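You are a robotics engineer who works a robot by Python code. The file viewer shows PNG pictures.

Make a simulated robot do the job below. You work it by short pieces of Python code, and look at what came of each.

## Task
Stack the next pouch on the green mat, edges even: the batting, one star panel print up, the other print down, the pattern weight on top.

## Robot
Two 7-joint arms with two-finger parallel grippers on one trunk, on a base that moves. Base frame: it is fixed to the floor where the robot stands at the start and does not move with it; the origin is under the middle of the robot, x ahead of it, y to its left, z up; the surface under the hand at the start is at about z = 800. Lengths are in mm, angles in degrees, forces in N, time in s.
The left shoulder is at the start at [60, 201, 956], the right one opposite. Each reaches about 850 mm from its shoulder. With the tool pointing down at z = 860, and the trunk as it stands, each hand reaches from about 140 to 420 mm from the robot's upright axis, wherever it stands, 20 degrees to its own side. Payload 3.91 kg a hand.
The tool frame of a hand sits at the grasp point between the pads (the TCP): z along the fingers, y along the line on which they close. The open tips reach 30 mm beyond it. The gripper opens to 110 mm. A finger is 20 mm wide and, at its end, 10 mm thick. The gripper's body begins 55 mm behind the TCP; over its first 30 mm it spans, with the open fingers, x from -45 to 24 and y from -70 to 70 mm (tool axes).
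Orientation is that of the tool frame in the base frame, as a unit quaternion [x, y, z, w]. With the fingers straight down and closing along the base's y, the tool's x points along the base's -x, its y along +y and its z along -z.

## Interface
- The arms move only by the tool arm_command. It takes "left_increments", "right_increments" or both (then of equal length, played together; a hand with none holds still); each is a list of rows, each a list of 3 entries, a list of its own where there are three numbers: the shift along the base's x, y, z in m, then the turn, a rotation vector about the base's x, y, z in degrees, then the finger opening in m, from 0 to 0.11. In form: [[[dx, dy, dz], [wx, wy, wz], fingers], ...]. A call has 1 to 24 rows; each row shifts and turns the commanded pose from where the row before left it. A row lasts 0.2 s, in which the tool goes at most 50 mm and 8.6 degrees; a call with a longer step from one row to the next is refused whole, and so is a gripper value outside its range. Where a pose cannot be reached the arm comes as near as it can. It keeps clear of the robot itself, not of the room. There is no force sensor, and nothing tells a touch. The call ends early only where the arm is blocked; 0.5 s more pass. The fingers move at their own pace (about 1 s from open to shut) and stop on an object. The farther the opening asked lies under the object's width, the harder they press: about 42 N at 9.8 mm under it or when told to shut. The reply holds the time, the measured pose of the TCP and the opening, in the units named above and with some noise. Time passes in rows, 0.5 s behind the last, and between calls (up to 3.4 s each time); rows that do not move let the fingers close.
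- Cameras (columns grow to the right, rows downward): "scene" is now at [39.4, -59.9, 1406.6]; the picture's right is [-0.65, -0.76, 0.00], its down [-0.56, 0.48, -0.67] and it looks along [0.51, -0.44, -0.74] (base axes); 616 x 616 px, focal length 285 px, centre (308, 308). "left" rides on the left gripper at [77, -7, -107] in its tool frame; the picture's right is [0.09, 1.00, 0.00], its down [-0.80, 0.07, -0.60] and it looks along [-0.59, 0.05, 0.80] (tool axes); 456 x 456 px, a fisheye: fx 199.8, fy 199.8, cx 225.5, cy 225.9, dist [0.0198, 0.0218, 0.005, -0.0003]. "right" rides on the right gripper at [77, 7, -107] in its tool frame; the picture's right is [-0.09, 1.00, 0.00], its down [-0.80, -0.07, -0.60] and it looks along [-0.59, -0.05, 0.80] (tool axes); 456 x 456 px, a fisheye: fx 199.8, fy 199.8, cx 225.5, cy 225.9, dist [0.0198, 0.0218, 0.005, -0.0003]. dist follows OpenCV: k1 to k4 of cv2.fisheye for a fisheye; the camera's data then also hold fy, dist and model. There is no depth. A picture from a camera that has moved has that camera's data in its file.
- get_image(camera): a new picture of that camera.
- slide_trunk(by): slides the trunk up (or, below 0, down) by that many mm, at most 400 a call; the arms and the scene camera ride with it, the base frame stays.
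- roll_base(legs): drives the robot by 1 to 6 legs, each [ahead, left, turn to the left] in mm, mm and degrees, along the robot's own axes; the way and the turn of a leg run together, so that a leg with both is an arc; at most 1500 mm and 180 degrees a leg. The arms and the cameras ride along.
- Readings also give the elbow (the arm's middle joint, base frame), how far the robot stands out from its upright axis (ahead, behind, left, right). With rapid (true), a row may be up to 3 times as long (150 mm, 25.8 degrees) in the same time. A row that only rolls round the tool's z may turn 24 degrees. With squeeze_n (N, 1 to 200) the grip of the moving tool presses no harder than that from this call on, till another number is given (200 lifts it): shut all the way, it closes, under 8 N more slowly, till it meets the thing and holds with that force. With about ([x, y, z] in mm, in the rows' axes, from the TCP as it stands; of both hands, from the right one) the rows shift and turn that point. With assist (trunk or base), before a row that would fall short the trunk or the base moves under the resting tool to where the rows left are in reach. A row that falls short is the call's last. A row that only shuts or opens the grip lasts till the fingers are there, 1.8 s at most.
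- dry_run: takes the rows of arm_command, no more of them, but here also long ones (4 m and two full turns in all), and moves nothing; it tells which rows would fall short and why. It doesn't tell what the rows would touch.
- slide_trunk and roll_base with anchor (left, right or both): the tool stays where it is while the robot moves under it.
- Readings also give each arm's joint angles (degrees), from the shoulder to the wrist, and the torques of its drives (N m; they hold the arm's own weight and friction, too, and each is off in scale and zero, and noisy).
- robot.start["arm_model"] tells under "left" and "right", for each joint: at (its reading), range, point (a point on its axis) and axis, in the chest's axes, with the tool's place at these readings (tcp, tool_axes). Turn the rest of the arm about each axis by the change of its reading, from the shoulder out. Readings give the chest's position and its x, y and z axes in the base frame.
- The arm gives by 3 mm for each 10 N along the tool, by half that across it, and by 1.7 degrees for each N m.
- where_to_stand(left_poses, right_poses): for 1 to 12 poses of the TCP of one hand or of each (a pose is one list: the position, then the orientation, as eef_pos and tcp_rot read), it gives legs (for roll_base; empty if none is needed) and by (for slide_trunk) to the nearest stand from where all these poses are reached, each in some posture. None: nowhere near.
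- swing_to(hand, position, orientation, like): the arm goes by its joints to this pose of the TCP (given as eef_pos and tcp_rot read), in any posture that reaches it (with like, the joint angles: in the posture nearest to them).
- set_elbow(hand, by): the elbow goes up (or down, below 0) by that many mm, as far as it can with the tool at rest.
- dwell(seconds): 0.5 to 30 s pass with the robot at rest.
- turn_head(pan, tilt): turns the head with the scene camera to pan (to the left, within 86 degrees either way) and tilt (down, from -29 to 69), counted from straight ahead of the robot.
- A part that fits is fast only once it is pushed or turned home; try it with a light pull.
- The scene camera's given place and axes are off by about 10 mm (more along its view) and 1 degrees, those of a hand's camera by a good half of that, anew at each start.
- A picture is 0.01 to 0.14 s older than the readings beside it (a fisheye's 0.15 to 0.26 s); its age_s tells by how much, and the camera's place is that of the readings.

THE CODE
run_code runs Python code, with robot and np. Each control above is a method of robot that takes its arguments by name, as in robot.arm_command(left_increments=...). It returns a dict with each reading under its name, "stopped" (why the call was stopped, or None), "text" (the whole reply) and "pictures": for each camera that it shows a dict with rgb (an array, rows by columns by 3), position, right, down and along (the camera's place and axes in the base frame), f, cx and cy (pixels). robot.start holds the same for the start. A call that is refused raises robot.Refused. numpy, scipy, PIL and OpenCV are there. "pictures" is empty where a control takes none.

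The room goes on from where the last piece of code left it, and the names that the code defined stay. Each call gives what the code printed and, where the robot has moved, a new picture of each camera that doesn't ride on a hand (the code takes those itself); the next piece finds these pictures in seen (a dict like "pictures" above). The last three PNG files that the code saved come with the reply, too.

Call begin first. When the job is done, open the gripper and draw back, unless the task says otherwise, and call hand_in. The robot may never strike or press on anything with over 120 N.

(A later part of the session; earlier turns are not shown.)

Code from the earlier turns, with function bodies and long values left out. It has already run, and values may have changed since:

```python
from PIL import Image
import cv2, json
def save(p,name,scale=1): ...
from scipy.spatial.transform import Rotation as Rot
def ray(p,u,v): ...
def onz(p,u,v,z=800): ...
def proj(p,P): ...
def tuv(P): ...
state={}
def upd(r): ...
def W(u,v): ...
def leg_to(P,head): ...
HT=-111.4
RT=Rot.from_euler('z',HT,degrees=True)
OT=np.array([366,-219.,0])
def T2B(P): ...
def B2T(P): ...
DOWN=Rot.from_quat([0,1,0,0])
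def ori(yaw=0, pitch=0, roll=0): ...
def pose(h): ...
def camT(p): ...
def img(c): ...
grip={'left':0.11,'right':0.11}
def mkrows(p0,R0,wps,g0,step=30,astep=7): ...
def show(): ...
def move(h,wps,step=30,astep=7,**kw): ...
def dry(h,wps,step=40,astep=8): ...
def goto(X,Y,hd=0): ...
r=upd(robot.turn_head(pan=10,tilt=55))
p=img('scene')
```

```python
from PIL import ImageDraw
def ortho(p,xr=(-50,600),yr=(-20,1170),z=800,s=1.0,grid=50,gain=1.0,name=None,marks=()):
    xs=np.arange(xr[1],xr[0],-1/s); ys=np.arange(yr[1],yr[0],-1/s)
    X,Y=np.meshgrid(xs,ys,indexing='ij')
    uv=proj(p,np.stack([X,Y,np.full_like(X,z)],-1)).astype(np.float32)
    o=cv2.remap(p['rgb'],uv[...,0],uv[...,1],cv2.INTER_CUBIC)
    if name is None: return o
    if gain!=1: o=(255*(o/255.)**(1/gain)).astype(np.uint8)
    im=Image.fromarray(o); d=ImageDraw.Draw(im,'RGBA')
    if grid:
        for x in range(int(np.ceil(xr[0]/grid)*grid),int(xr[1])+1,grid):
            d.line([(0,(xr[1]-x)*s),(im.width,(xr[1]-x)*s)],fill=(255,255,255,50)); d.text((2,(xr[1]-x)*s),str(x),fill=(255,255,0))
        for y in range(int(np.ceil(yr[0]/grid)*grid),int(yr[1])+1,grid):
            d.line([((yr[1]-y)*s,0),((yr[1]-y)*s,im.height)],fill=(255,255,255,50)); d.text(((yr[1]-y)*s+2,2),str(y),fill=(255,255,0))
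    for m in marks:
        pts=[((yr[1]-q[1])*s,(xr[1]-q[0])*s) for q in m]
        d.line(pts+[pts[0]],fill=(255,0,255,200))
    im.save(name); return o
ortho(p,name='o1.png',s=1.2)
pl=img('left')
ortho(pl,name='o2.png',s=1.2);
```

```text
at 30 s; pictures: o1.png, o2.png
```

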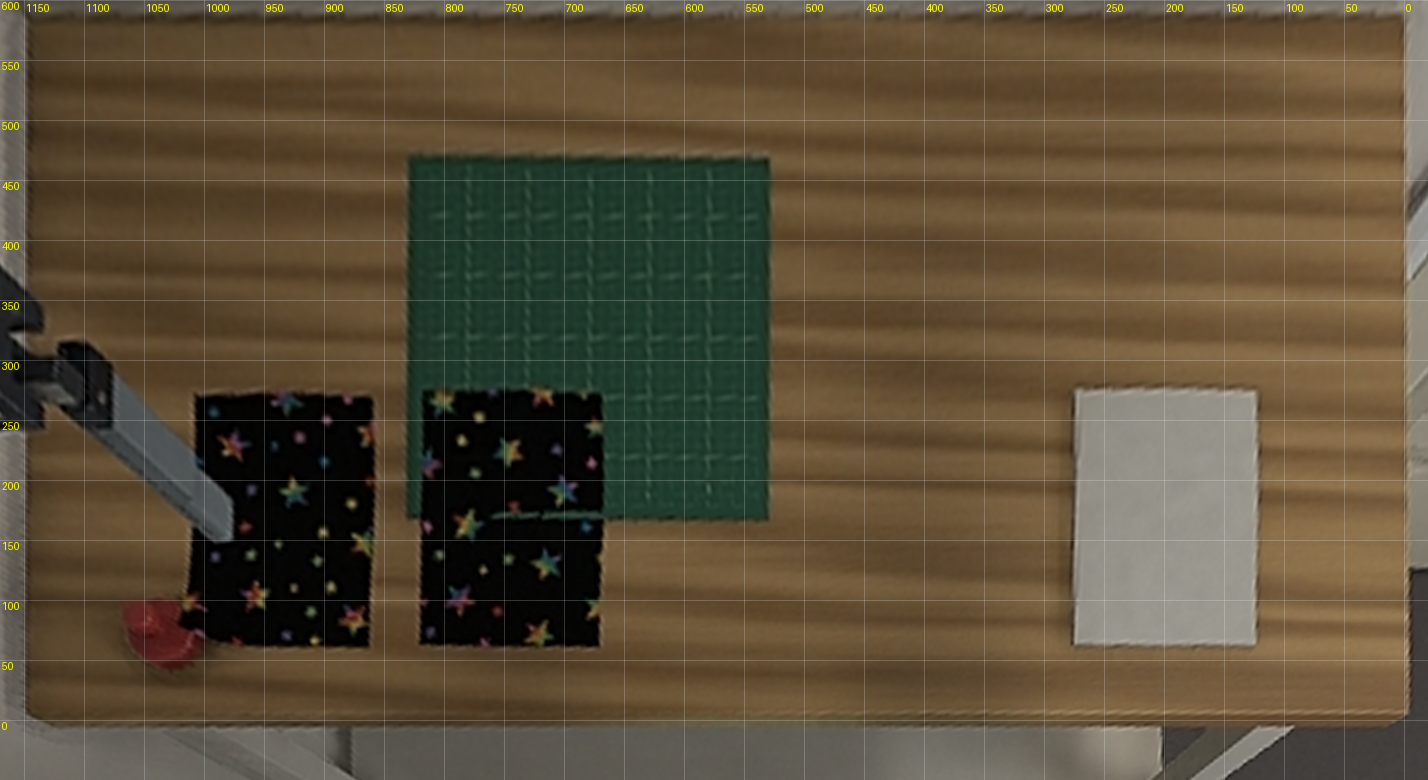

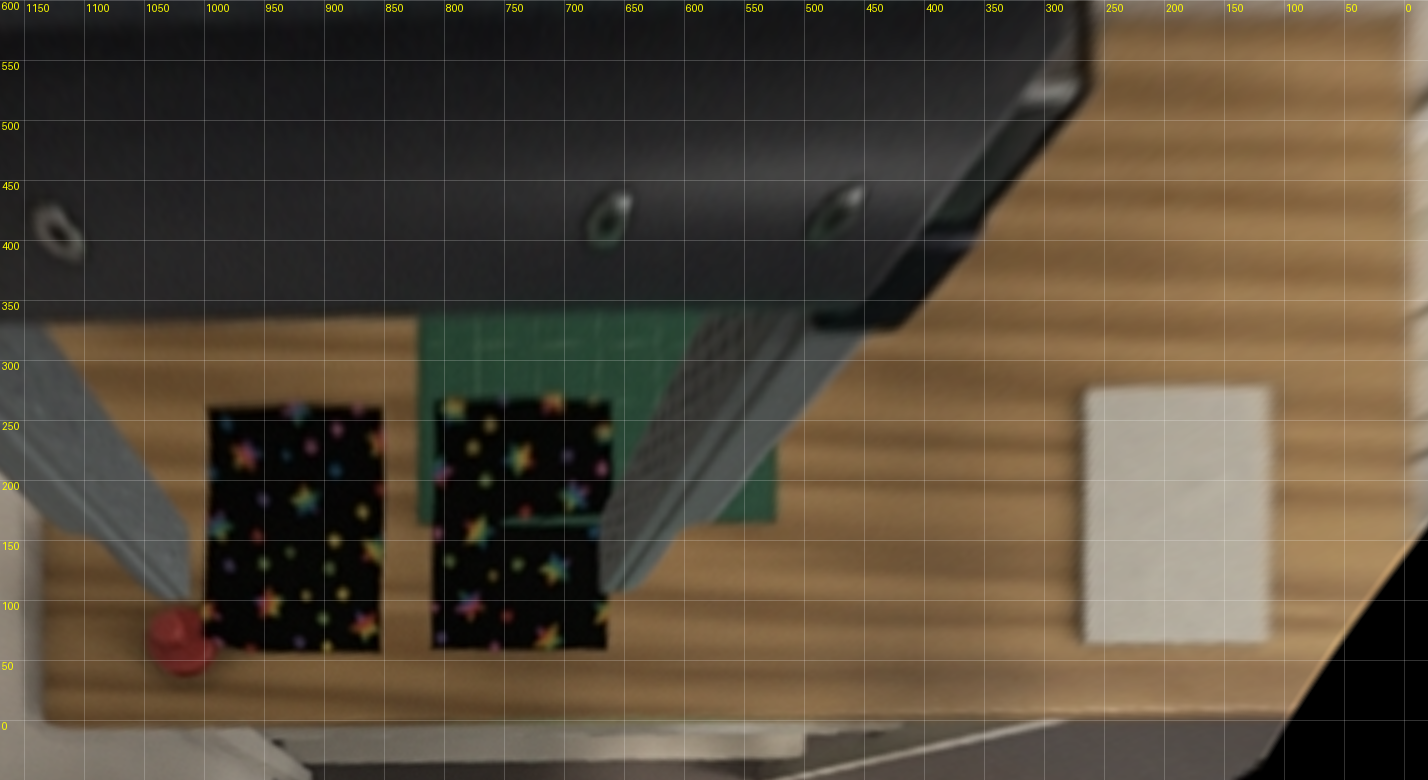

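```python
calib={'left':[],'right':[]}
def snap(h,keep=True):
    p=img(h); p['tool']=pose(h)
    if keep: calib[h].append(p)
    return p
snap('left')
for i,(P,R) in enumerate([([90,930,940],ori(0)),([130,760,920],ori(0)),([20,930,900],ori(0,20))]):
    t=dry('left',[(P,R)])
    print(t)
    if 'every row' in t:
        move('left',[(P,R)]); robot.dwell(seconds=0.5)
        p=snap('left'); save(p,f'c{i}.png',2)
show()
```

```text
every row is in reach
every row is in reach
every row is in reach
left [ 20.2 930.6 898.9] z [ 0.338 -0.001 -0.941] y [-0.002  1.    -0.002] grip 109.8 elbow [-198.  827. 1349.] q [29.1, 15.3, -18.6, 116.4, 16.2, 21.7, -62.6]
right [ -26.4   63.7 1134.6] z [-0.002  0.001 -1.   ] y [0.009 1.    0.001] grip 110.0 elbow [-319.  170. 1377.] q [20.4, -6.5, -0.4, 96.1, -18.8, 83.4, -19.8]
robot [-338.  472.] -0.4 trunk [-500.0, 90.0] t 37.3
at 38 s; pictures: scene, c0.png, c1.png, c2.png
```

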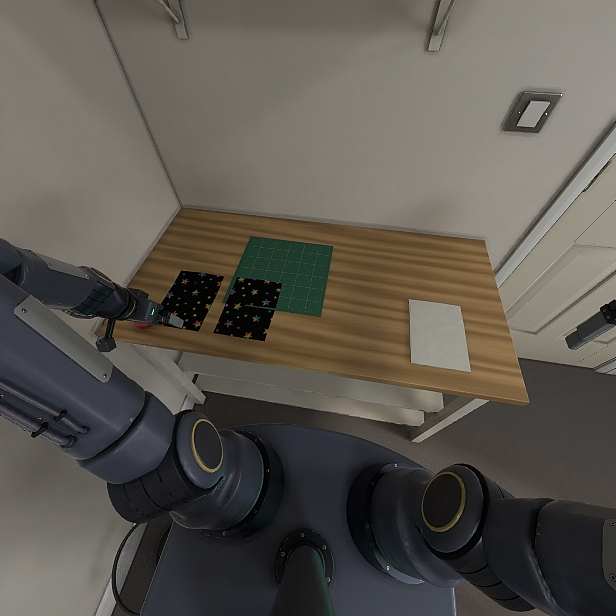

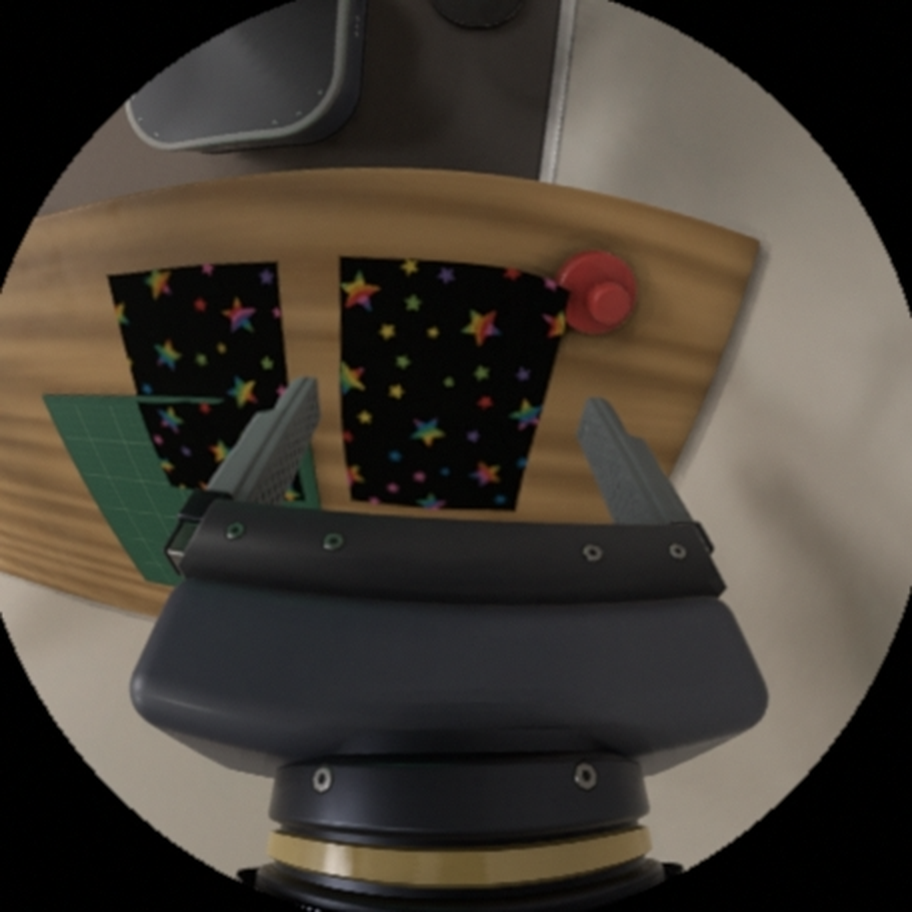

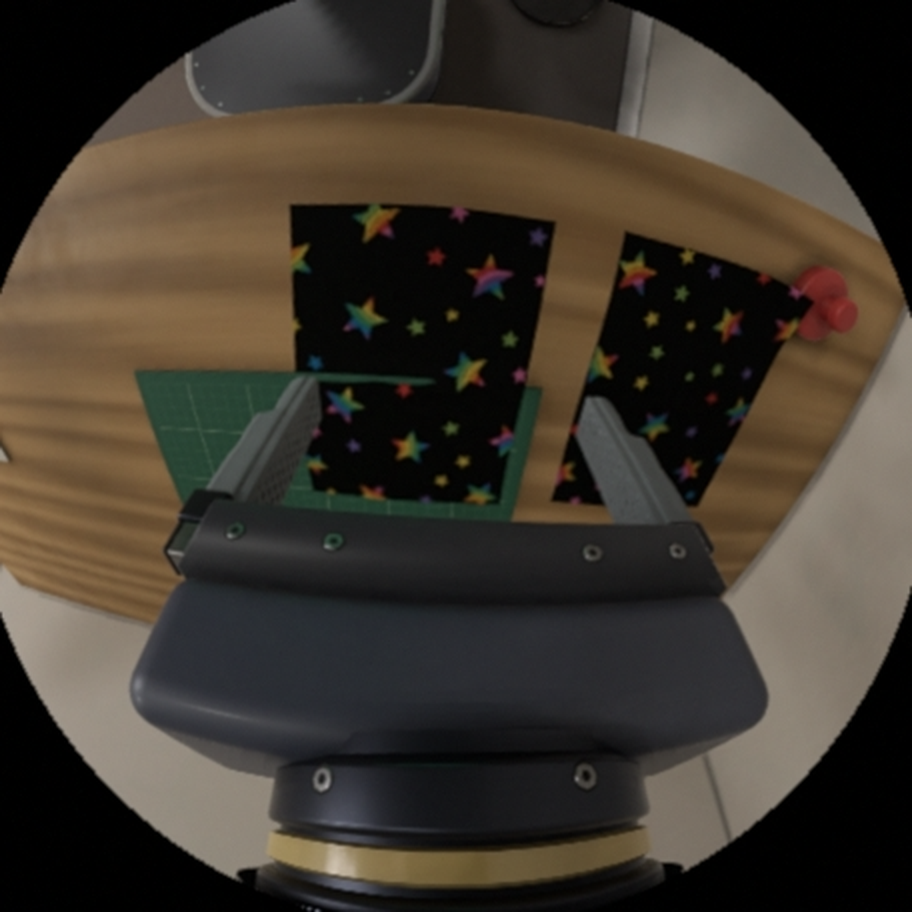

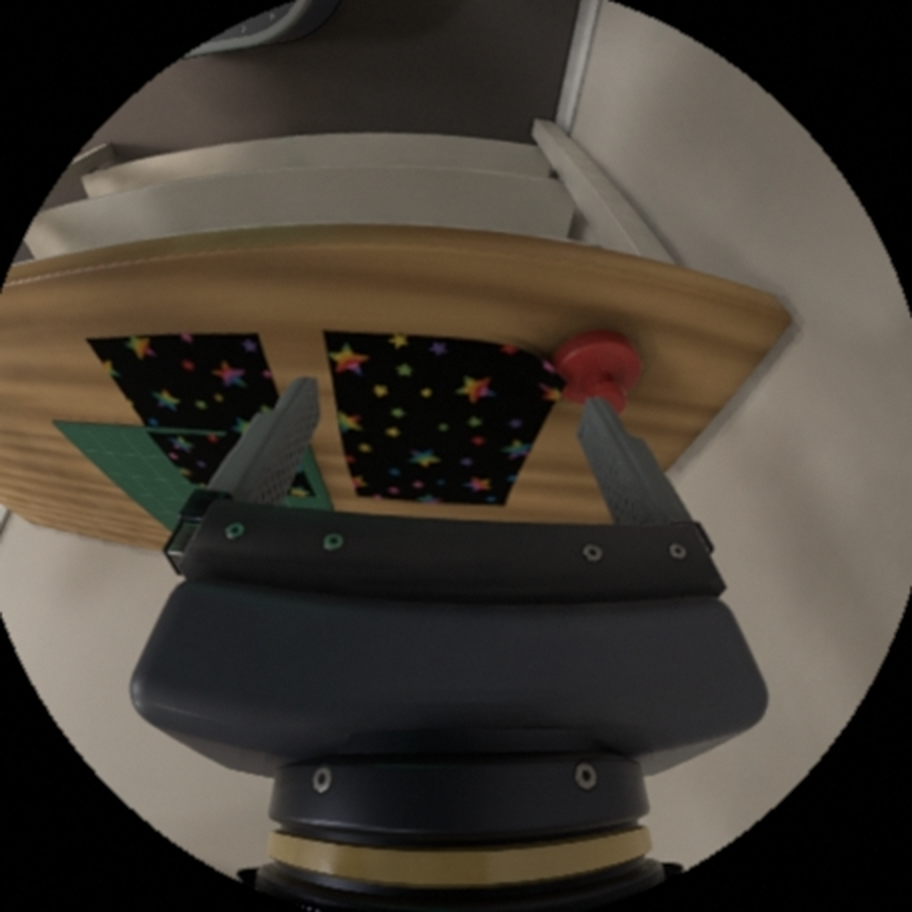

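```python
def tryview(h,P,R):
    t=dry(h,[(P,R)])
    if 'every row' in t:
        move(h,[(P,R)],step=40,astep=8); upd(robot.dwell(seconds=0.5))
        return snap(h)
    print(P,t[:300])
for P,R in [([150,880,940],ori(0,-15)),([160,800,920],ori(-45,0)),([160,760,920],ori(-90,0)),([160,820,1000],ori(-80,0)),([170,860,930],ori(30,0)),([170,850,930],ori(60,0)),([200,800,980],ori(0,0))]:
    tryview('left',P,R)
move('left',[([60,880,1080],ori(0))])
show()
for P,R in [([120,300,1000],ori(0)),([170,220,930],ori(0)),([150,560,960],ori(0)),([150,640,920],ori(30)),([170,660,920],ori(80)),([170,600,1000],ori(70)),([130,620,930],ori(45,15))]:
    tryview('right',P,R)
show()
save(calib['right'][1],'c0.png',2);save(calib['right'][-1],'c1.png',2)
print(len(calib['left']),len(calib['right']))
```

```text
left [  59.4  880.7 1078.2] z [ 0.004 -0.001 -1.   ] y [ 0.011  1.    -0.001] grip 109.8 elbow [-228.  784. 1373.] q [-10.6, 9.3, -34.3, 91.2, -13.7, 73.3, -20.1]
right [ -26.4   63.5 1134.6] z [-0.002  0.001 -1.   ] y [0.009 1.    0.001] grip 110.0 elbow [-317.  170. 1374.] q [20.4, -6.5, -0.4, 96.0, -18.8, 83.6, -19.8]
robot [-338.  472.] -0.4 trunk [-500.0, 90.0] t 55.6
left [  60.6  881.8 1077.2] z [ 0.003  0.001 -1.   ] y [0.009 1.    0.001] grip 109.8 elbow [-224.  786. 1370.] q [-10.6, 9.2, -34.3, 91.4, -13.8, 73.2, -20.0]
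right [130.  622.8 929.3] z [ 0.186  0.184 -0.965] y [-0.706  0.708 -0.002] grip 110.0 elbow [ -33.  334. 1278.] q [-29.0, 56.9, 18.8, 82.6, -42.0, 47.5, 22.3]
robot [-338.  472.] -0.4 trunk [-500.0, 90.0] t 71.0
11 7
at 71 s; pictures: scene, c0.png, c1.png
```

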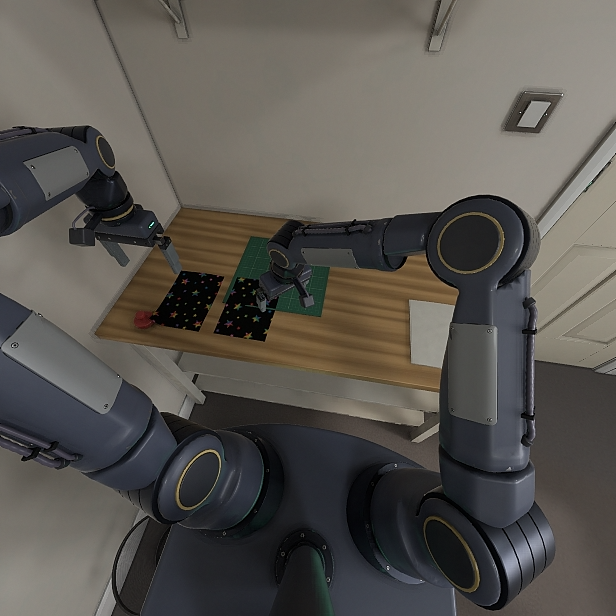

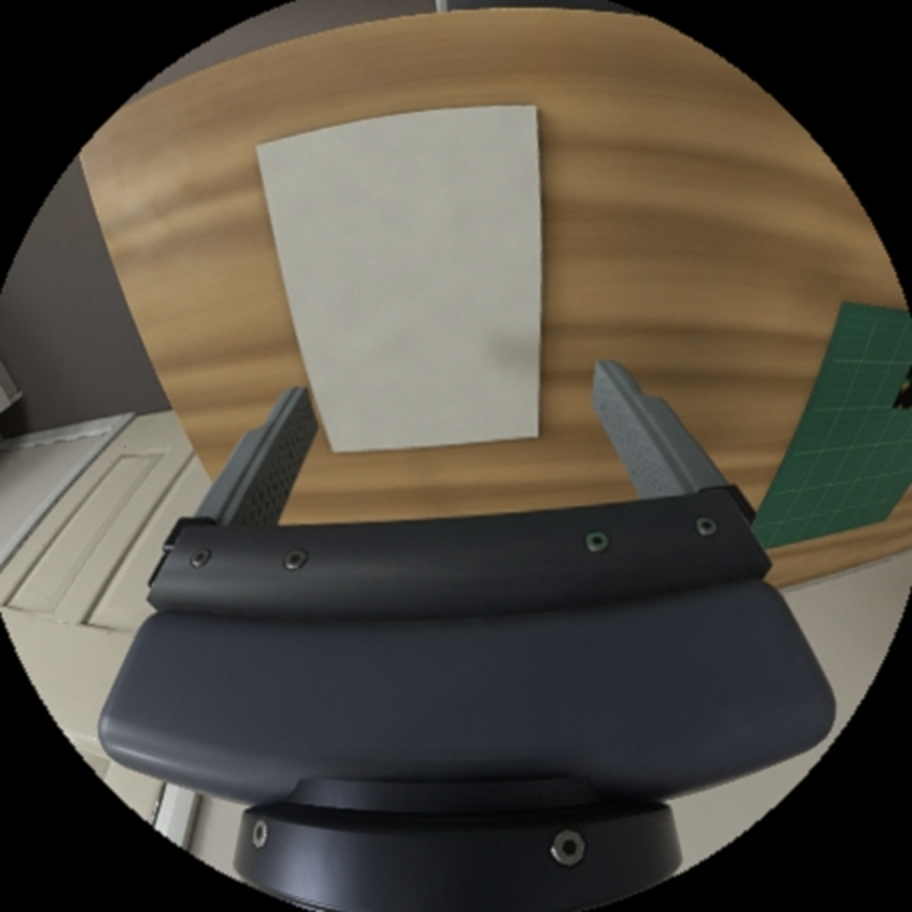

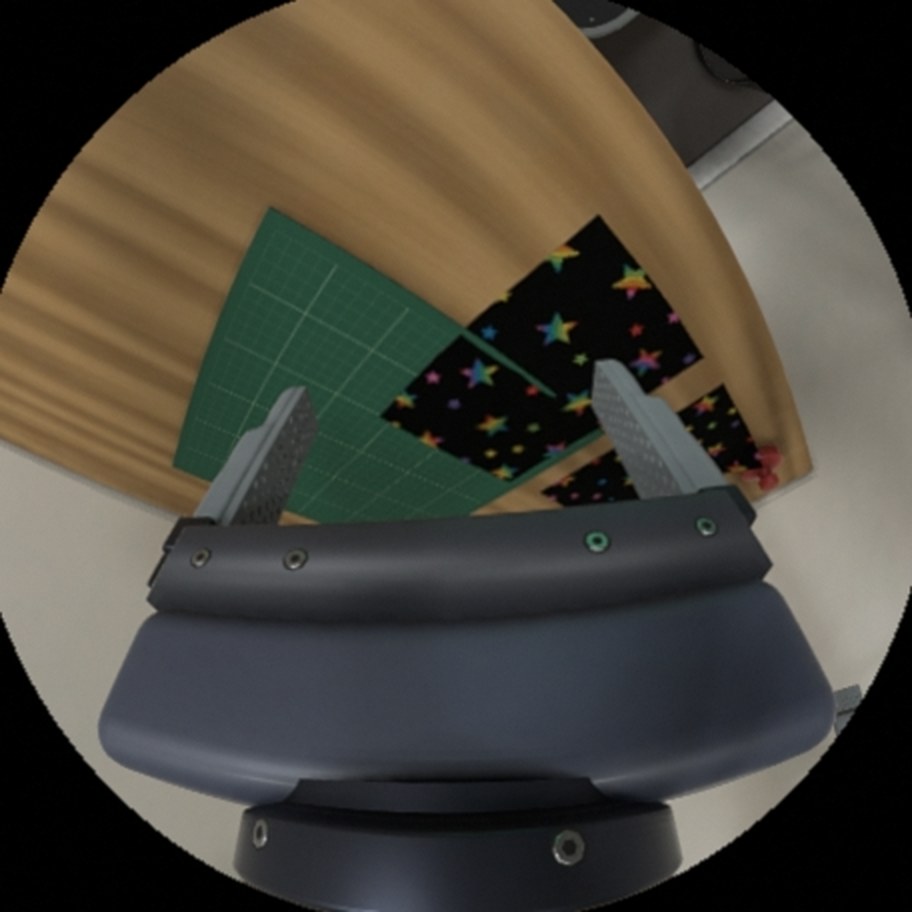

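```python
from scipy import ndimage as ndi
from scipy.optimize import least_squares
def stars(p,xr=(30,300),yr=(640,1030),z=801,s=2):
    o=ortho(p,xr,yr,z,s).astype(float)
    m=o.max(-1)
    br=m>42
    lab,n=ndi.label(br)
    out=[]
    for i,sl in enumerate(ndi.find_objects(lab)):
        mk=lab[sl]==i+1; a=mk.sum()/s/s
        if a<15 or a>520: continue
        if sl[0].start==0 or sl[1].start==0 or sl[0].stop==m.shape[0] or sl[1].stop==m.shape[1]: continue
        if max(mk.shape)>1.6*min(mk.shape): continue
        if m[sl][mk].max()<65: continue
        w=mk*np.minimum(m[sl]-42,25)
        cy,cx=ndi.center_of_mass(w); cy+=sl[0].start; cx+=sl[1].start
        P=np.array([xr[1]-cy/s,yr[1]-cx/s,z])
        out.append((P,proj(p,P),a))
    return out
allv=[('left',p) for p in calib['left']]+[('right',p) for p in calib['right'][2:]]
S=[stars(p) for h,p in allv]
print([len(s) for s in S])
ref=np.array([s[0][:2] for s in S[10]])
obs=[]
for vi,s in enumerate(S):
    if len(s)<4: continue
    pts=np.array([q[0][:2] for q in s])
    best=None
    for a in pts:
        for b in ref:
            d=b-a
            if np.linalg.norm(d)>20: continue
            D=np.linalg.norm(pts[:,None]+d-ref[None],axis=-1).min(1)
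            sc=np.maximum(0,6-D).sum()
            if best is None or sc>best[0]: best=(sc,d)
    D=np.linalg.norm(pts[:,None]+best[1]-ref[None],axis=-1)
    k=0
    for i in range(len(pts)):
        if D[i].min()<6: obs.append((vi,D[i].argmin(),s[i][1])); k+=1
    print(vi,allv[vi][0],best[1].round(1),k)
def corr(p,c):
    # c: 3 translation + 3 rotvec (deg) in camera axes
    M=np.stack([p['right'],p['down'],p['along']],1)
    U_,_,Vt=np.linalg.svd(M); M=U_@Vt
    q=dict(p); q['position']=p['position']+M@c[:3]
    M2=M@Rot.from_rotvec(c[3:],degrees=True).as_matrix()
    q['right'],q['down'],q['along']=M2.T
    return q
nP=len(ref); nV=len(allv)
onmat=(ref[:,0]>175)&(ref[:,1]<835)
def res(x):
    cl,cr=x[:6],x[6:12]; z0,z1=x[12:14]; P=x[14:14+2*nP].reshape(-1,2); dv=x[14+2*nP:].reshape(-1,6)
    cams=[corr(p,(cl if h=='left' else cr)+dv[i]) for i,(h,p) in enumerate(allv)]
    r=[]
    for vi,j,uv in obs:
        r.append((proj(cams[vi],[P[j,0],P[j,1],z1 if onmat[j] else z0])-uv)/0.4)
    r=np.concatenate(r)
    return np.concatenate([r,x[:3]/4,x[3:6]/0.6,x[6:9]/4,x[9:12]/0.6,(dv[:,:3]/0.5).ravel(),(dv[:,3:]/0.1).ravel()])
x0=np.concatenate([np.zeros(12),[801,804],ref.ravel(),np.zeros(6*nV)])
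sol=least_squares(res,x0,loss='soft_l1',max_nfev=15)
x=sol.x; print(x[:6].round(2),x[6:12].round(2),x[12:14].round(2))
rr=res(x)[:2*len(obs)]*0.4; print('rms px',np.sqrt((rr**2).mean()),np.median(abs(rr)))
print(x[14+2*nP:].reshape(-1,6).round(2))
cov=np.linalg.pinv(sol.jac.T@sol.jac); print(np.sqrt(np.diag(cov))[:14].round(2))
CC={'left':x[:6],'right':x[6:12]}
starP=np.c_[x[14:14+2*nP].reshape(-1,2),np.where(onmat,x[13],x[12])]
```

```text
[26, 31, 27, 24, 32, 34, 27, 36, 34, 34, 34, 30, 22, 13, 13, 16]
0 left [-1.8 -0.7] 26
1 left [-0.1 -3.6] 30
2 left [0.9 0.7] 27
3 left [ 1.1 -4. ] 23
4 left [-0.2 -2.6] 29
5 left [-1.1 -0.2] 32
6 left [0.4 1.6] 26
7 left [1.7 0.6] 34
8 left [-2.7 -1.3] 34
9 left [-1.6 -2.6] 33
10 left [0. 0.] 34
11 right [10.8 -3.8] 30
12 right [9.5 4. ] 22
13 right [0.7 6.9] 13
14 right [3.9 6.3] 13
15 right [7.9 7.3] 16
[-0.3   1.34 -7.37 -0.09  0.13  0.46] [-0.16  3.11  3.72 -0.9   0.04  0.4 ] [801.72 804.48]
rms px 0.12038784499798426 0.05019345343779946
[[ 0.16 -0.31  0.07  0.22  0.07 -0.  ]
 [-0.12  0.04  0.29 -0.01  0.02 -0.01]
 [ 0.34  0.4   0.26 -0.1   0.04  0.01]
 [ 0.11  0.3  -0.26 -0.03 -0.03  0.01]
 [-0.08  0.03 -0.21  0.01 -0.02 -0.04]
 [-0.69 -0.16 -0.38  0.04 -0.07 -0.  ]
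 [-0.32 -1.09  0.51  0.06 -0.08 -0.01]
 [ 0.33 -0.36 -0.04  0.06  0.1  -0.  ]
 [ 0.98  0.28 -0.61 -0.02  0.04  0.11]
 [-0.14  0.16 -0.22 -0.02 -0.01 -0.05]
 [-0.05  0.37  0.55 -0.25 -0.04  0.03]
 [-0.51  0.23  0.18 -0.04 -0.09  0.  ]
 [ 0.19  0.41 -0.08 -0.07  0.03  0.  ]
 [ 0.76 -0.05 -0.18  0.02  0.1   0.02]
 [-0.2  -0.4   0.03  0.12 -0.05 -0.01]
 [-0.03 -0.09 -0.06 -0.01  0.01  0.  ]]
[0.52 1.03 1.42 0.09 0.11 0.12 0.79 1.27 1.45 0.15 0.13 0.14 1.47 1.48]
at 71 s; pictures: none, as the robot has not moved
```

```python
CC['scene']=np.zeros(6)
def img(c):
    r=robot.get_image(camera=c); upd(r)
    p=corr(camT(r['pictures'][c]),CC[c])
    if c!='scene': p['tool']=pose(c)
    return p
move('right',[([120,430,900],ori(0),30)])
move('right',[([120,430,840],ori(0),30)])
show()
def rel(h,d,g=None,n=1,w=(0,0,0),**kw):
    if g is not None: grip[h]=g/1000
    rows=[[(RT.apply(np.array(d,float))/n/1000).tolist(),(RT.apply(np.array(w,float))/n).tolist(),grip[h]] for _ in range(n)]
    return upd(robot.arm_command(**{h+'_increments':rows},**kw))
for i in range(8):
    r=rel('right',[0,0,-1.5])
    print(i,pose('right')[0].round(1),r['right_joint torques'],r['trunk travel left (down, up)'])
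```

```text
left [  60.5  881.6 1077.4] z [ 0.004 -0.001 -1.   ] y [ 0.009  1.    -0.001] grip 109.8 elbow [-224.  786. 1370.] q [-10.7, 9.2, -34.3, 91.4, -13.8, 73.2, -20.0]
right [119.4 430.3 841.7] z [-0.006  0.002 -1.   ] y [-0.004  1.     0.002] grip 29.7 elbow [ -25.  268. 1274.] q [-16.3, 52.4, 5.5, 97.4, -34.7, 43.2, 47.4]
robot [-338.  472.] -0.4 trunk [-500.0, 90.0] t 73.7
0 [118.9 430.  841. ] [-6.21, -15.3, 3.0, -4.22, 0.04, 0.0, -0.1] [-500.0, 90.0]
1 [119.8 429.2 838.2] [-6.21, -15.15, 2.99, -3.53, 0.02, -0.04, -0.09] [-500.0, 90.0]
2 [120.1 431.1 838.6] [-7.14, -15.06, 2.68, -3.44, -0.03, -0.03, -0.03] [-500.0, 90.0]
3 [119.  430.2 837.2] [-6.33, -15.91, 3.09, -3.84, -0.04, -0.03, -0.09] [-500.0, 90.0]
4 [121.1 431.  835.1] [-6.88, -15.44, 2.94, -3.82, -0.02, -0.04, -0.04] [-500.0, 90.0]
5 [119.7 431.  833.3] [-6.66, -15.31, 2.83, -3.71, -0.01, 0.0, -0.02] [-500.0, 90.0]
6 [119.6 431.3 831.5] [-6.48, -15.62, 3.14, -3.38, 0.06, 0.09, -0.13] [-500.0, 90.0]
7 [121.6 431.  831. ] [-6.32, -15.16, 2.98, -4.26, 0.01, 0.0, -0.08] [-500.0, 90.0]
at 78 s; pictures: scene
```

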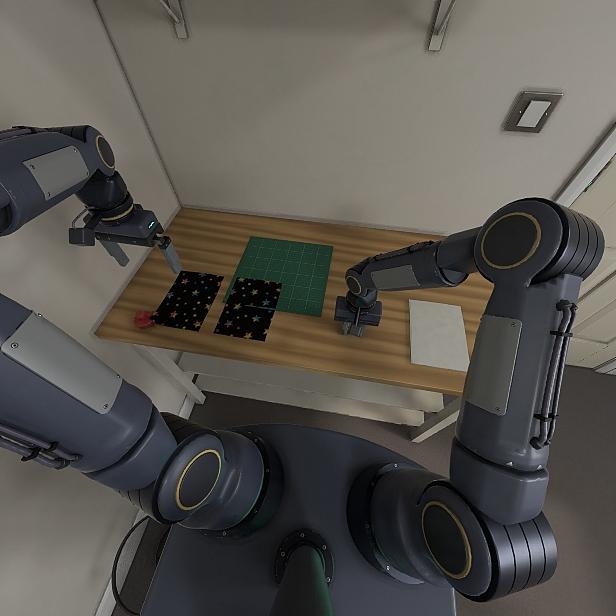

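```python
for i in range(5):
    r=rel('right',[0,0,-1])
    print(i,pose('right')[0].round(1),r['right_joint torques'])
    if r['right_joint torques'][1]>-11: break
save(img('right'),'c0.png',2)
r=rel('right',[0,0,15])
print(pose('right')[0].round(1),r['right_joint torques'])
```

```text
0 [121.1 429.6 830.1] [-6.72, -15.66, 2.6, -3.58, -0.06, -0.04, -0.01]
1 [121.1 429.7 830.1] [-7.37, -14.1, 3.12, -3.71, 0.11, -0.03, -0.04]
2 [121.  429.8 830. ] [-4.76, -12.61, 1.73, -2.71, -0.1, -0.23, -0.14]
3 [121.1 429.9 830. ] [-5.45, -12.52, 3.03, -4.16, 0.01, -0.49, -0.09]
4 [121.1 429.9 830. ] [-5.52, -12.24, 1.45, -2.41, -0.06, -0.2, 0.01]
[120.  430.6 840.4] [-6.35, -15.49, 3.25, -3.65, 0.11, 0.08, -0.09]
at 81 s; pictures: scene, c0.png
```

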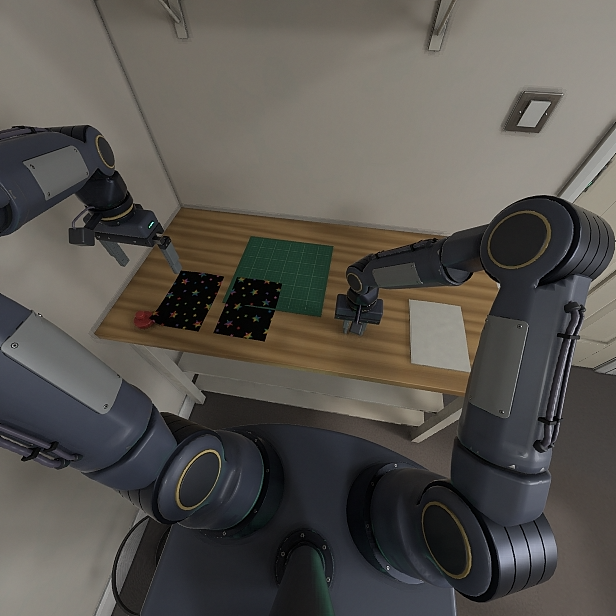

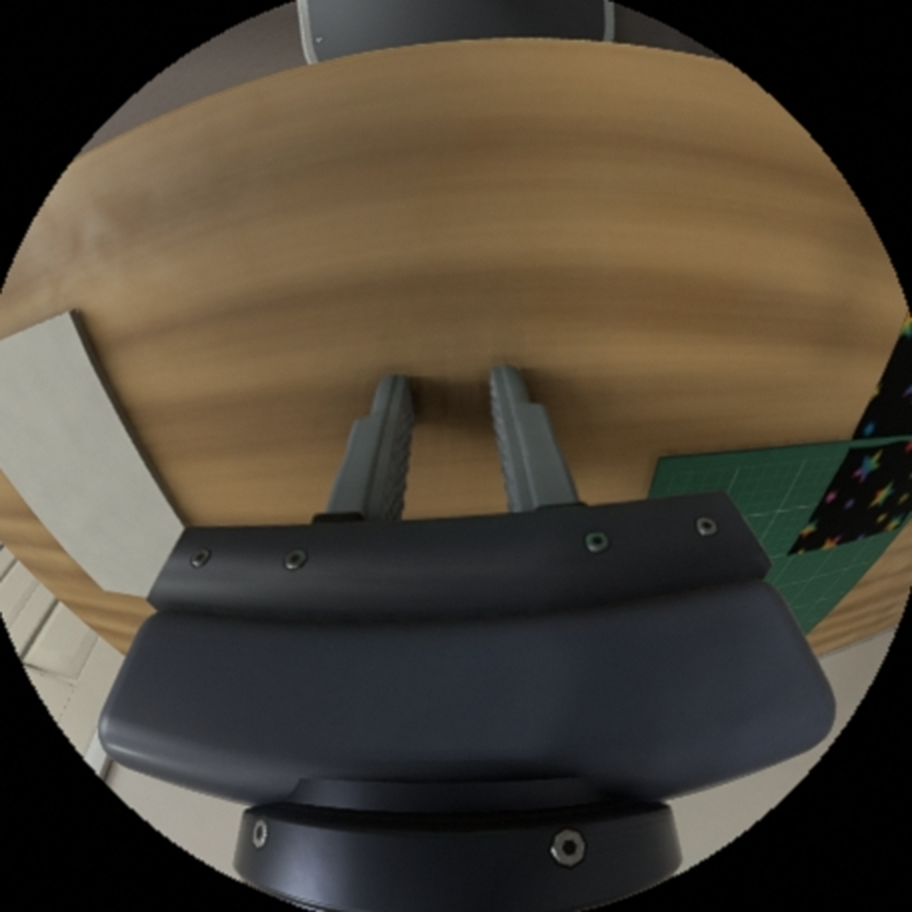

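```python
cmd={}
def sync(h,n=4):
    ps=[];Rs=[]
    for i in range(n):
        upd(robot.dwell(seconds=0.5)); p,R=pose(h); ps.append(p); Rs.append(R.as_quat())
    cmd[h]=(np.mean(ps,0),Rot.from_quat(Rs).mean())
def move(h,wps,step=30,astep=7,**kw):
    p0,R0=cmd[h]
    rows,g=mkrows(p0,R0,wps,grip[h],step,astep)
    for w in wps:
        if w[0] is not None: p0=np.asarray(w[0],float)
        if len(w)>1 and w[1] is not None: R0=w[1]
    ok=True
    for i in range(0,len(rows),24):
        r=upd(robot.arm_command(**{h+'_increments':rows[i:i+24]},**kw))
        if r['stopped']: print(r['text'][:600]); ok=False; break
    grip[h]=g
    if ok:
        cmd[h]=(p0,R0)
        p,R=pose(h); e=np.linalg.norm(p-p0); ea=np.degrees((R*R0.inv()).magnitude())
        if e>4 or ea>1.5: print('deviation',(p-p0).round(1),round(ea,1))
    else:
        sync(h,2); raise RuntimeError('stopped')
    return r
def rel(h,d,g=None,n=1,**kw):
    return move(h,[(cmd[h][0]+np.array(d,float),None,g,n)],**kw)
def setgrip(h,g,**kw):
    return move(h,[(None,None,g)],**kw)
sync('left'); sync('right')
move('right',[([120,430,900],ori(0),30),([100,480,900],ori(80,20),110)])
move('left',[([120,800,950],ori(-90),40)])
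move('left',[([90,740,870],ori(-90),40)])
upd(robot.dwell(seconds=0.5))
pl=img('left'); pr=img('right')
save(pl,'c0.png',2); save(pr,'c1.png',2)
ortho(pl,(0,330),(620,900),801,2.5,grid=20,name='o1.png',gain=1.3)
show()
```

```text
left [ 90.1 739.4 872.5] z [-0.006 -0.003 -1.   ] y [ 1.     0.003 -0.006] grip 39.9 elbow [ -98.  754. 1331.] q [-5.9, 32.6, -18.3, 110.0, -16.7, 36.7, -85.4]
right [100.7 479.  901.2] z [ 0.058  0.336 -0.94 ] y [-0.984  0.176  0.002] grip 110.1 elbow [ -33.  180. 1265.] q [3.8, 47.5, 34.1, 105.4, -44.9, 38.2, -23.5]
robot [-338.  472.] -0.4 trunk [-500.0, 90.0] t 92.6
at 93 s; pictures: scene, c0.png, c1.png, o1.png
```

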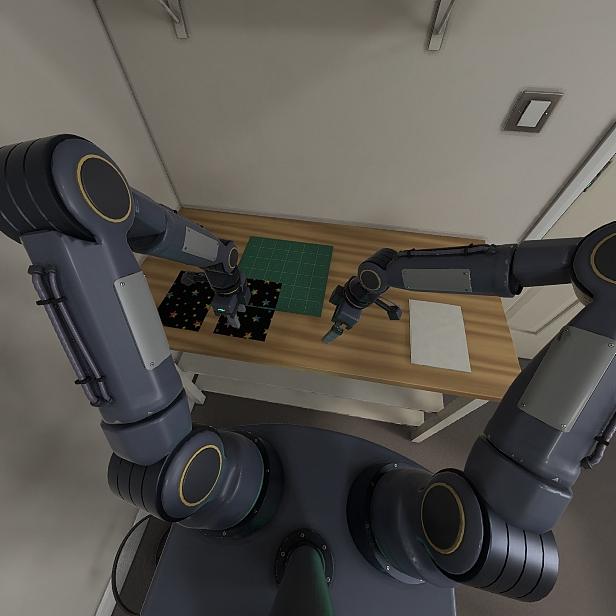

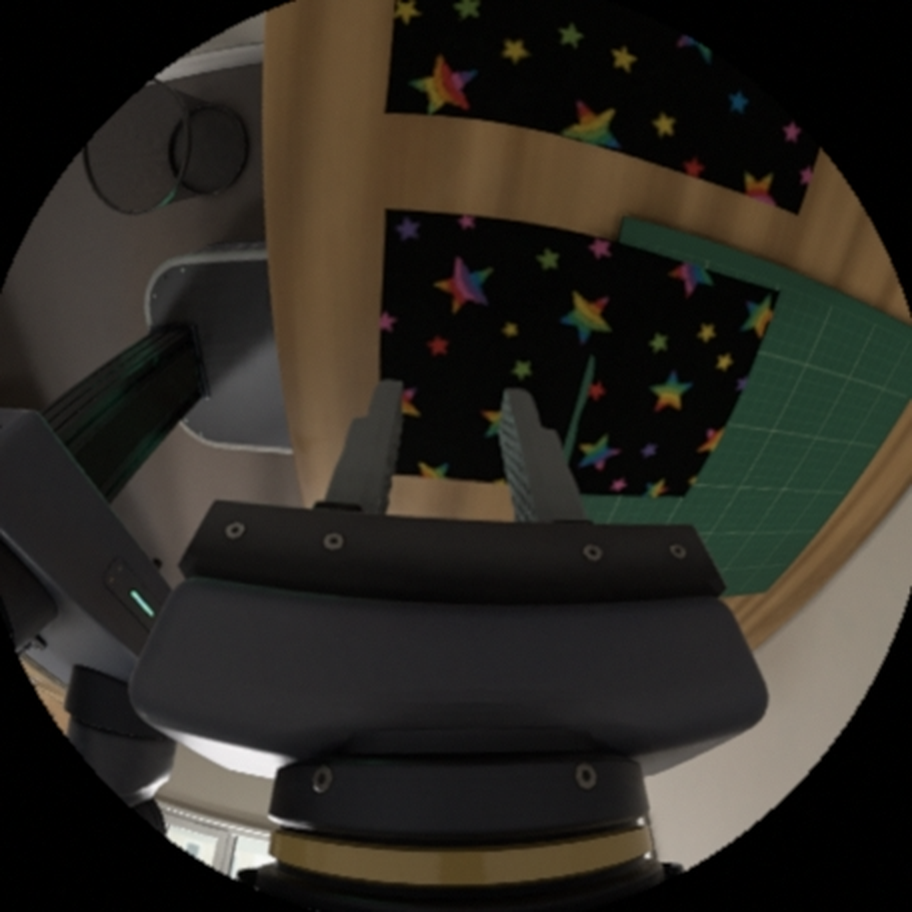

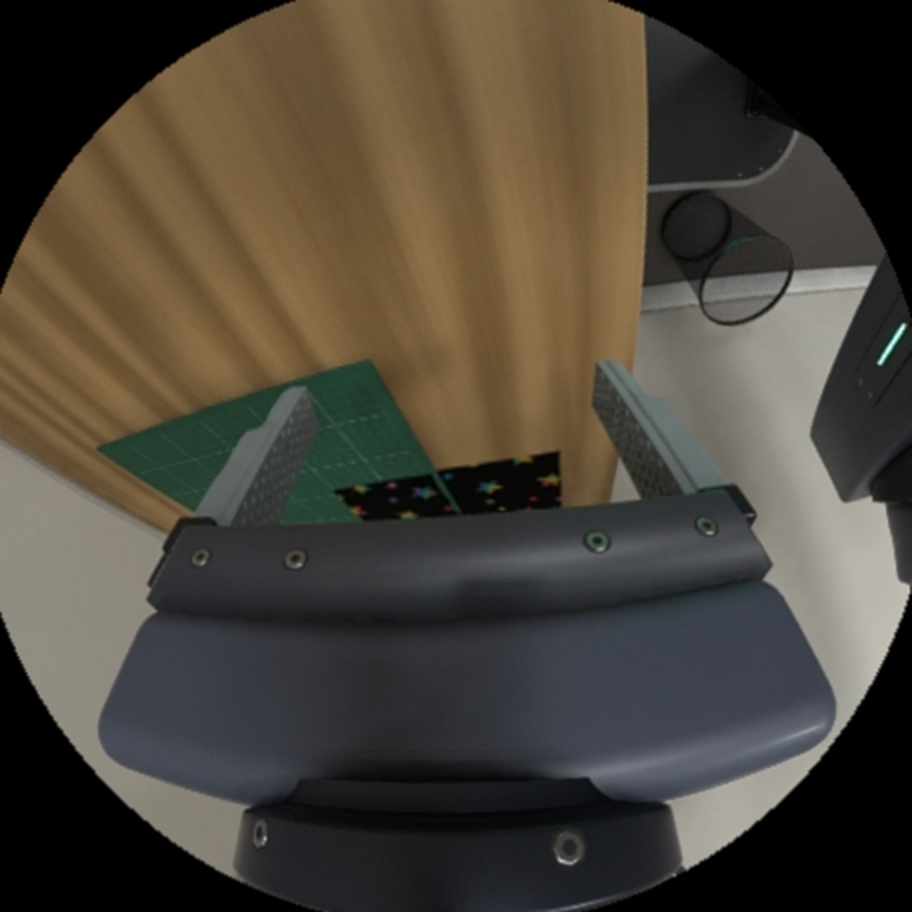

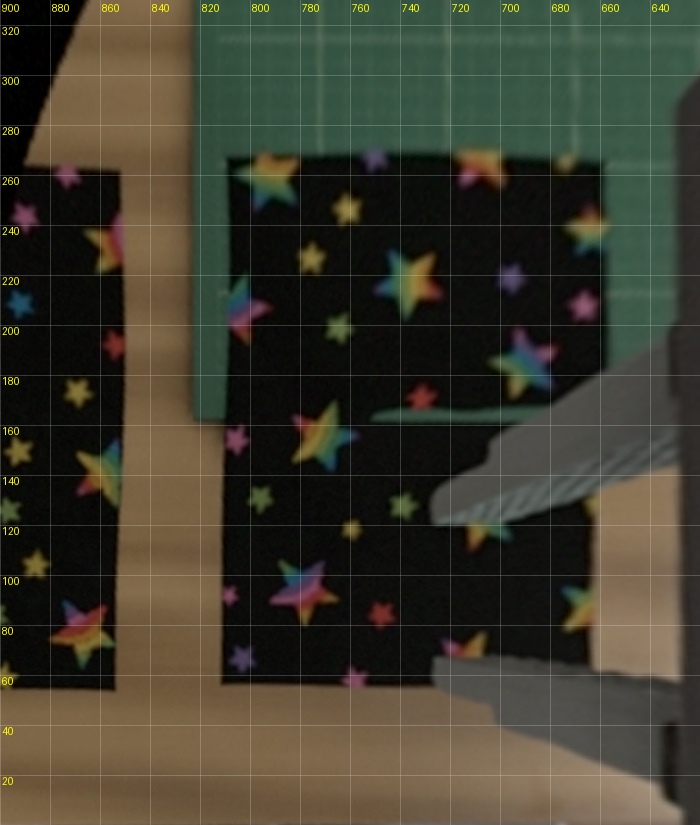

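```python
print(dry('right',[([100,540,890],ori(80,45))]))
move('right',[([100,540,890],ori(80,45))])
move('left',[([84,737,840],ori(-90),40)])
print(state['left_joint torques'])
move('left',[([84,737,831],None,40,3)])
print(pose('left')[0].round(1),state['left_joint torques'])
move('left',[([84,737,828],None,40,2)])
print(pose('left')[0].round(1),state['left_joint torques'])
a=img('left')
move('left',[(None,None,20,4)])
b=img('left'); print(state['left_grip_width'])
move('left',[(None,None,0,1)],squeeze_n=20)
c=img('left'); d=img('right'); print(pose('left')[0].round(1),state['left_grip_width'])
def crop(p,box,s): 
    return Image.fromarray(p['rgb']).crop(box).resize((int((box[2]-box[0])*s),int((box[3]-box[1])*s)),Image.LANCZOS)
def tile(ims,name,g=1.0):
    W_=sum(i.width for i in ims); H_=max(i.height for i in ims)
    o=Image.new('RGB',(W_,H_)); x=0
    for i in ims: o.paste(i,(x,0)); x+=i.width
    if g!=1: o=Image.fromarray((255*(np.asarray(o)/255.)**(1/g)).astype(np.uint8))
    o.save(name)
tile([crop(q,(150,80,330,270),3) for q in (a,b,c)],'c0.png',1.4)
save(d,'c1.png',2)
```

```text
every row is in reach
[-7.48, -11.08, 0.45, -2.0, 0.07, -0.16, -0.07]
[ 85.  736.1 833.1] [-6.57, -10.35, 0.48, -1.74, 0.07, -0.16, -0.08]
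[ 83.7 736.8 831.2] [-6.45, -10.05, 0.4, -1.65, 0.06, -0.13, -0.08]
20.2
[ 83.6 736.9 831.1] 6.6
at 100 s; pictures: scene, c0.png, c1.png
```

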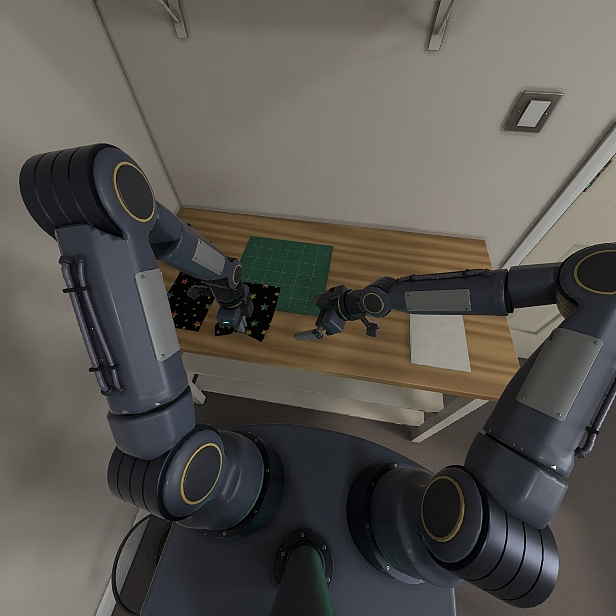

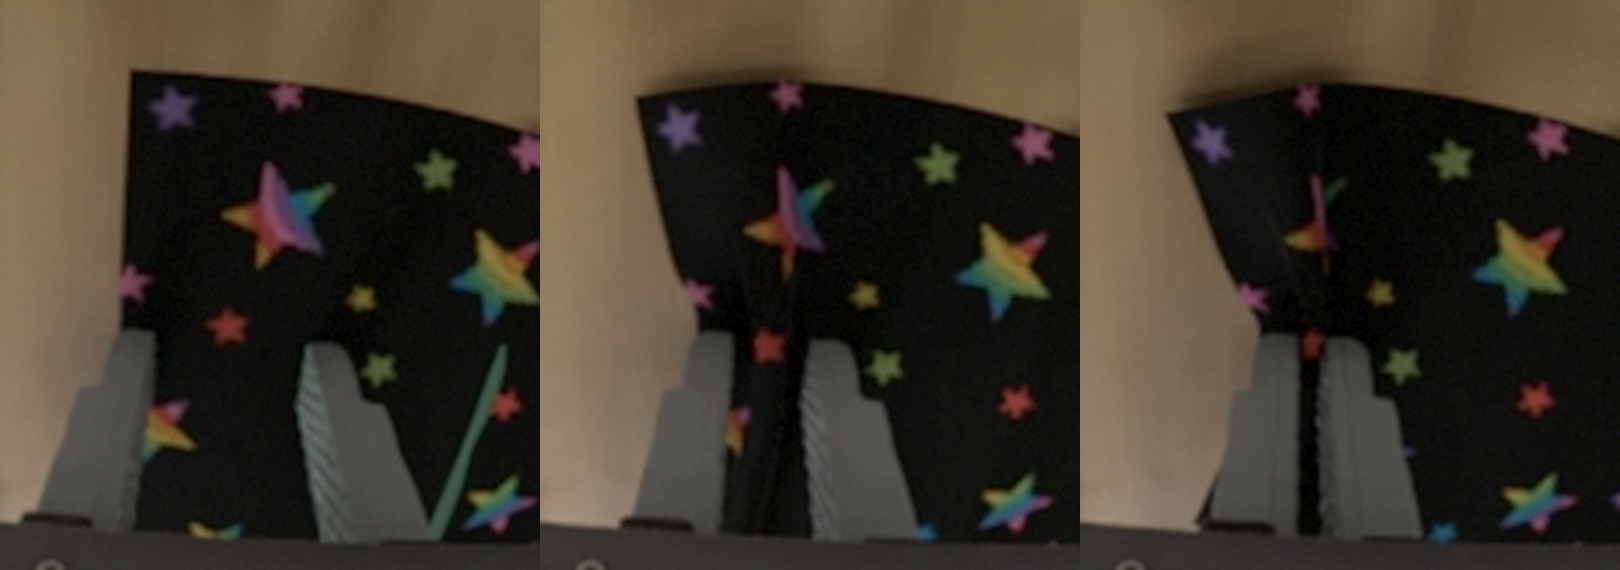

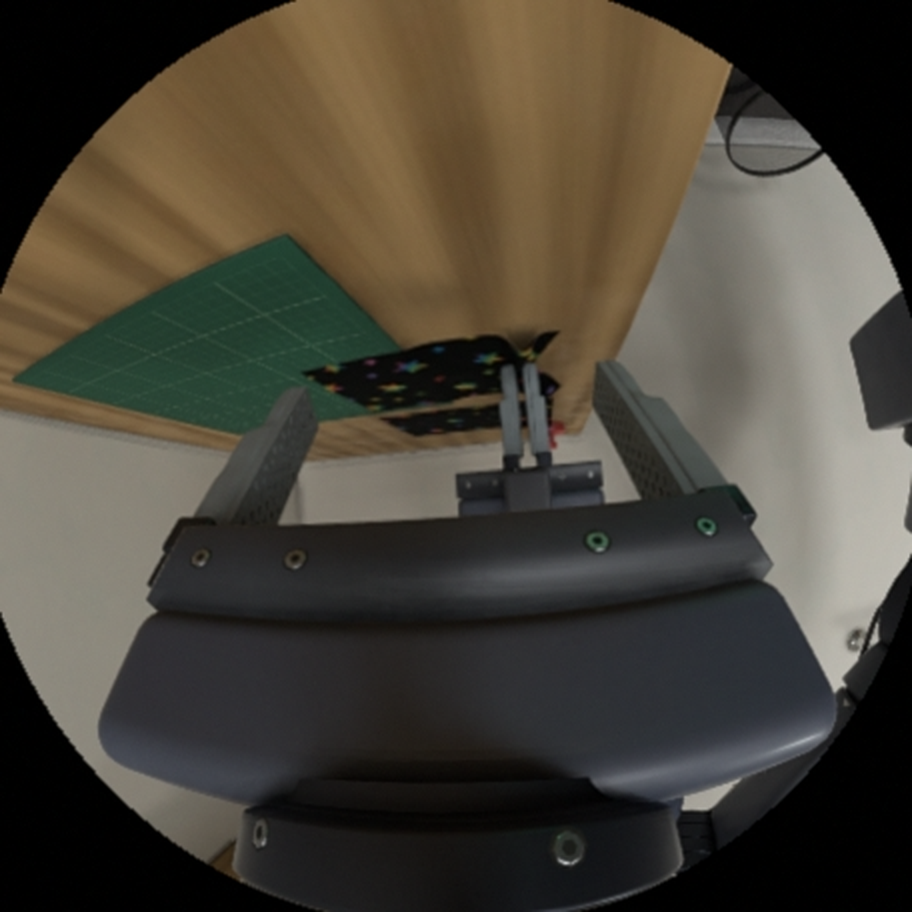

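```python
upd(robot.dwell(seconds=0.5)); print(state['left_grip_width'])
move('left',[([95,737,900],None)],step=15)
upd(robot.dwell(seconds=0.5))
a=img('right'); b=img('left');print(state['left_grip_width'])
move('left',[([130,737,970],None)],step=15)
upd(robot.dwell(seconds=0.5))
c=img('right'); d=img('left');print(state['left_grip_width'])
def flip(p): 
    q=dict(p); q['rgb']=np.ascontiguousarray(p['rgb'][::-1,::-1]); return q
tile([crop(flip(q),(100,170,400,400),2.5) for q in (a,c)],'c0.png',1.3)
tile([crop(q,(0,0,456,300),1.7) for q in (b,d)],'c1.png',1.3)
```

```text
6.6
6.5
6.5
at 105 s; pictures: scene, c0.png, c1.png
```

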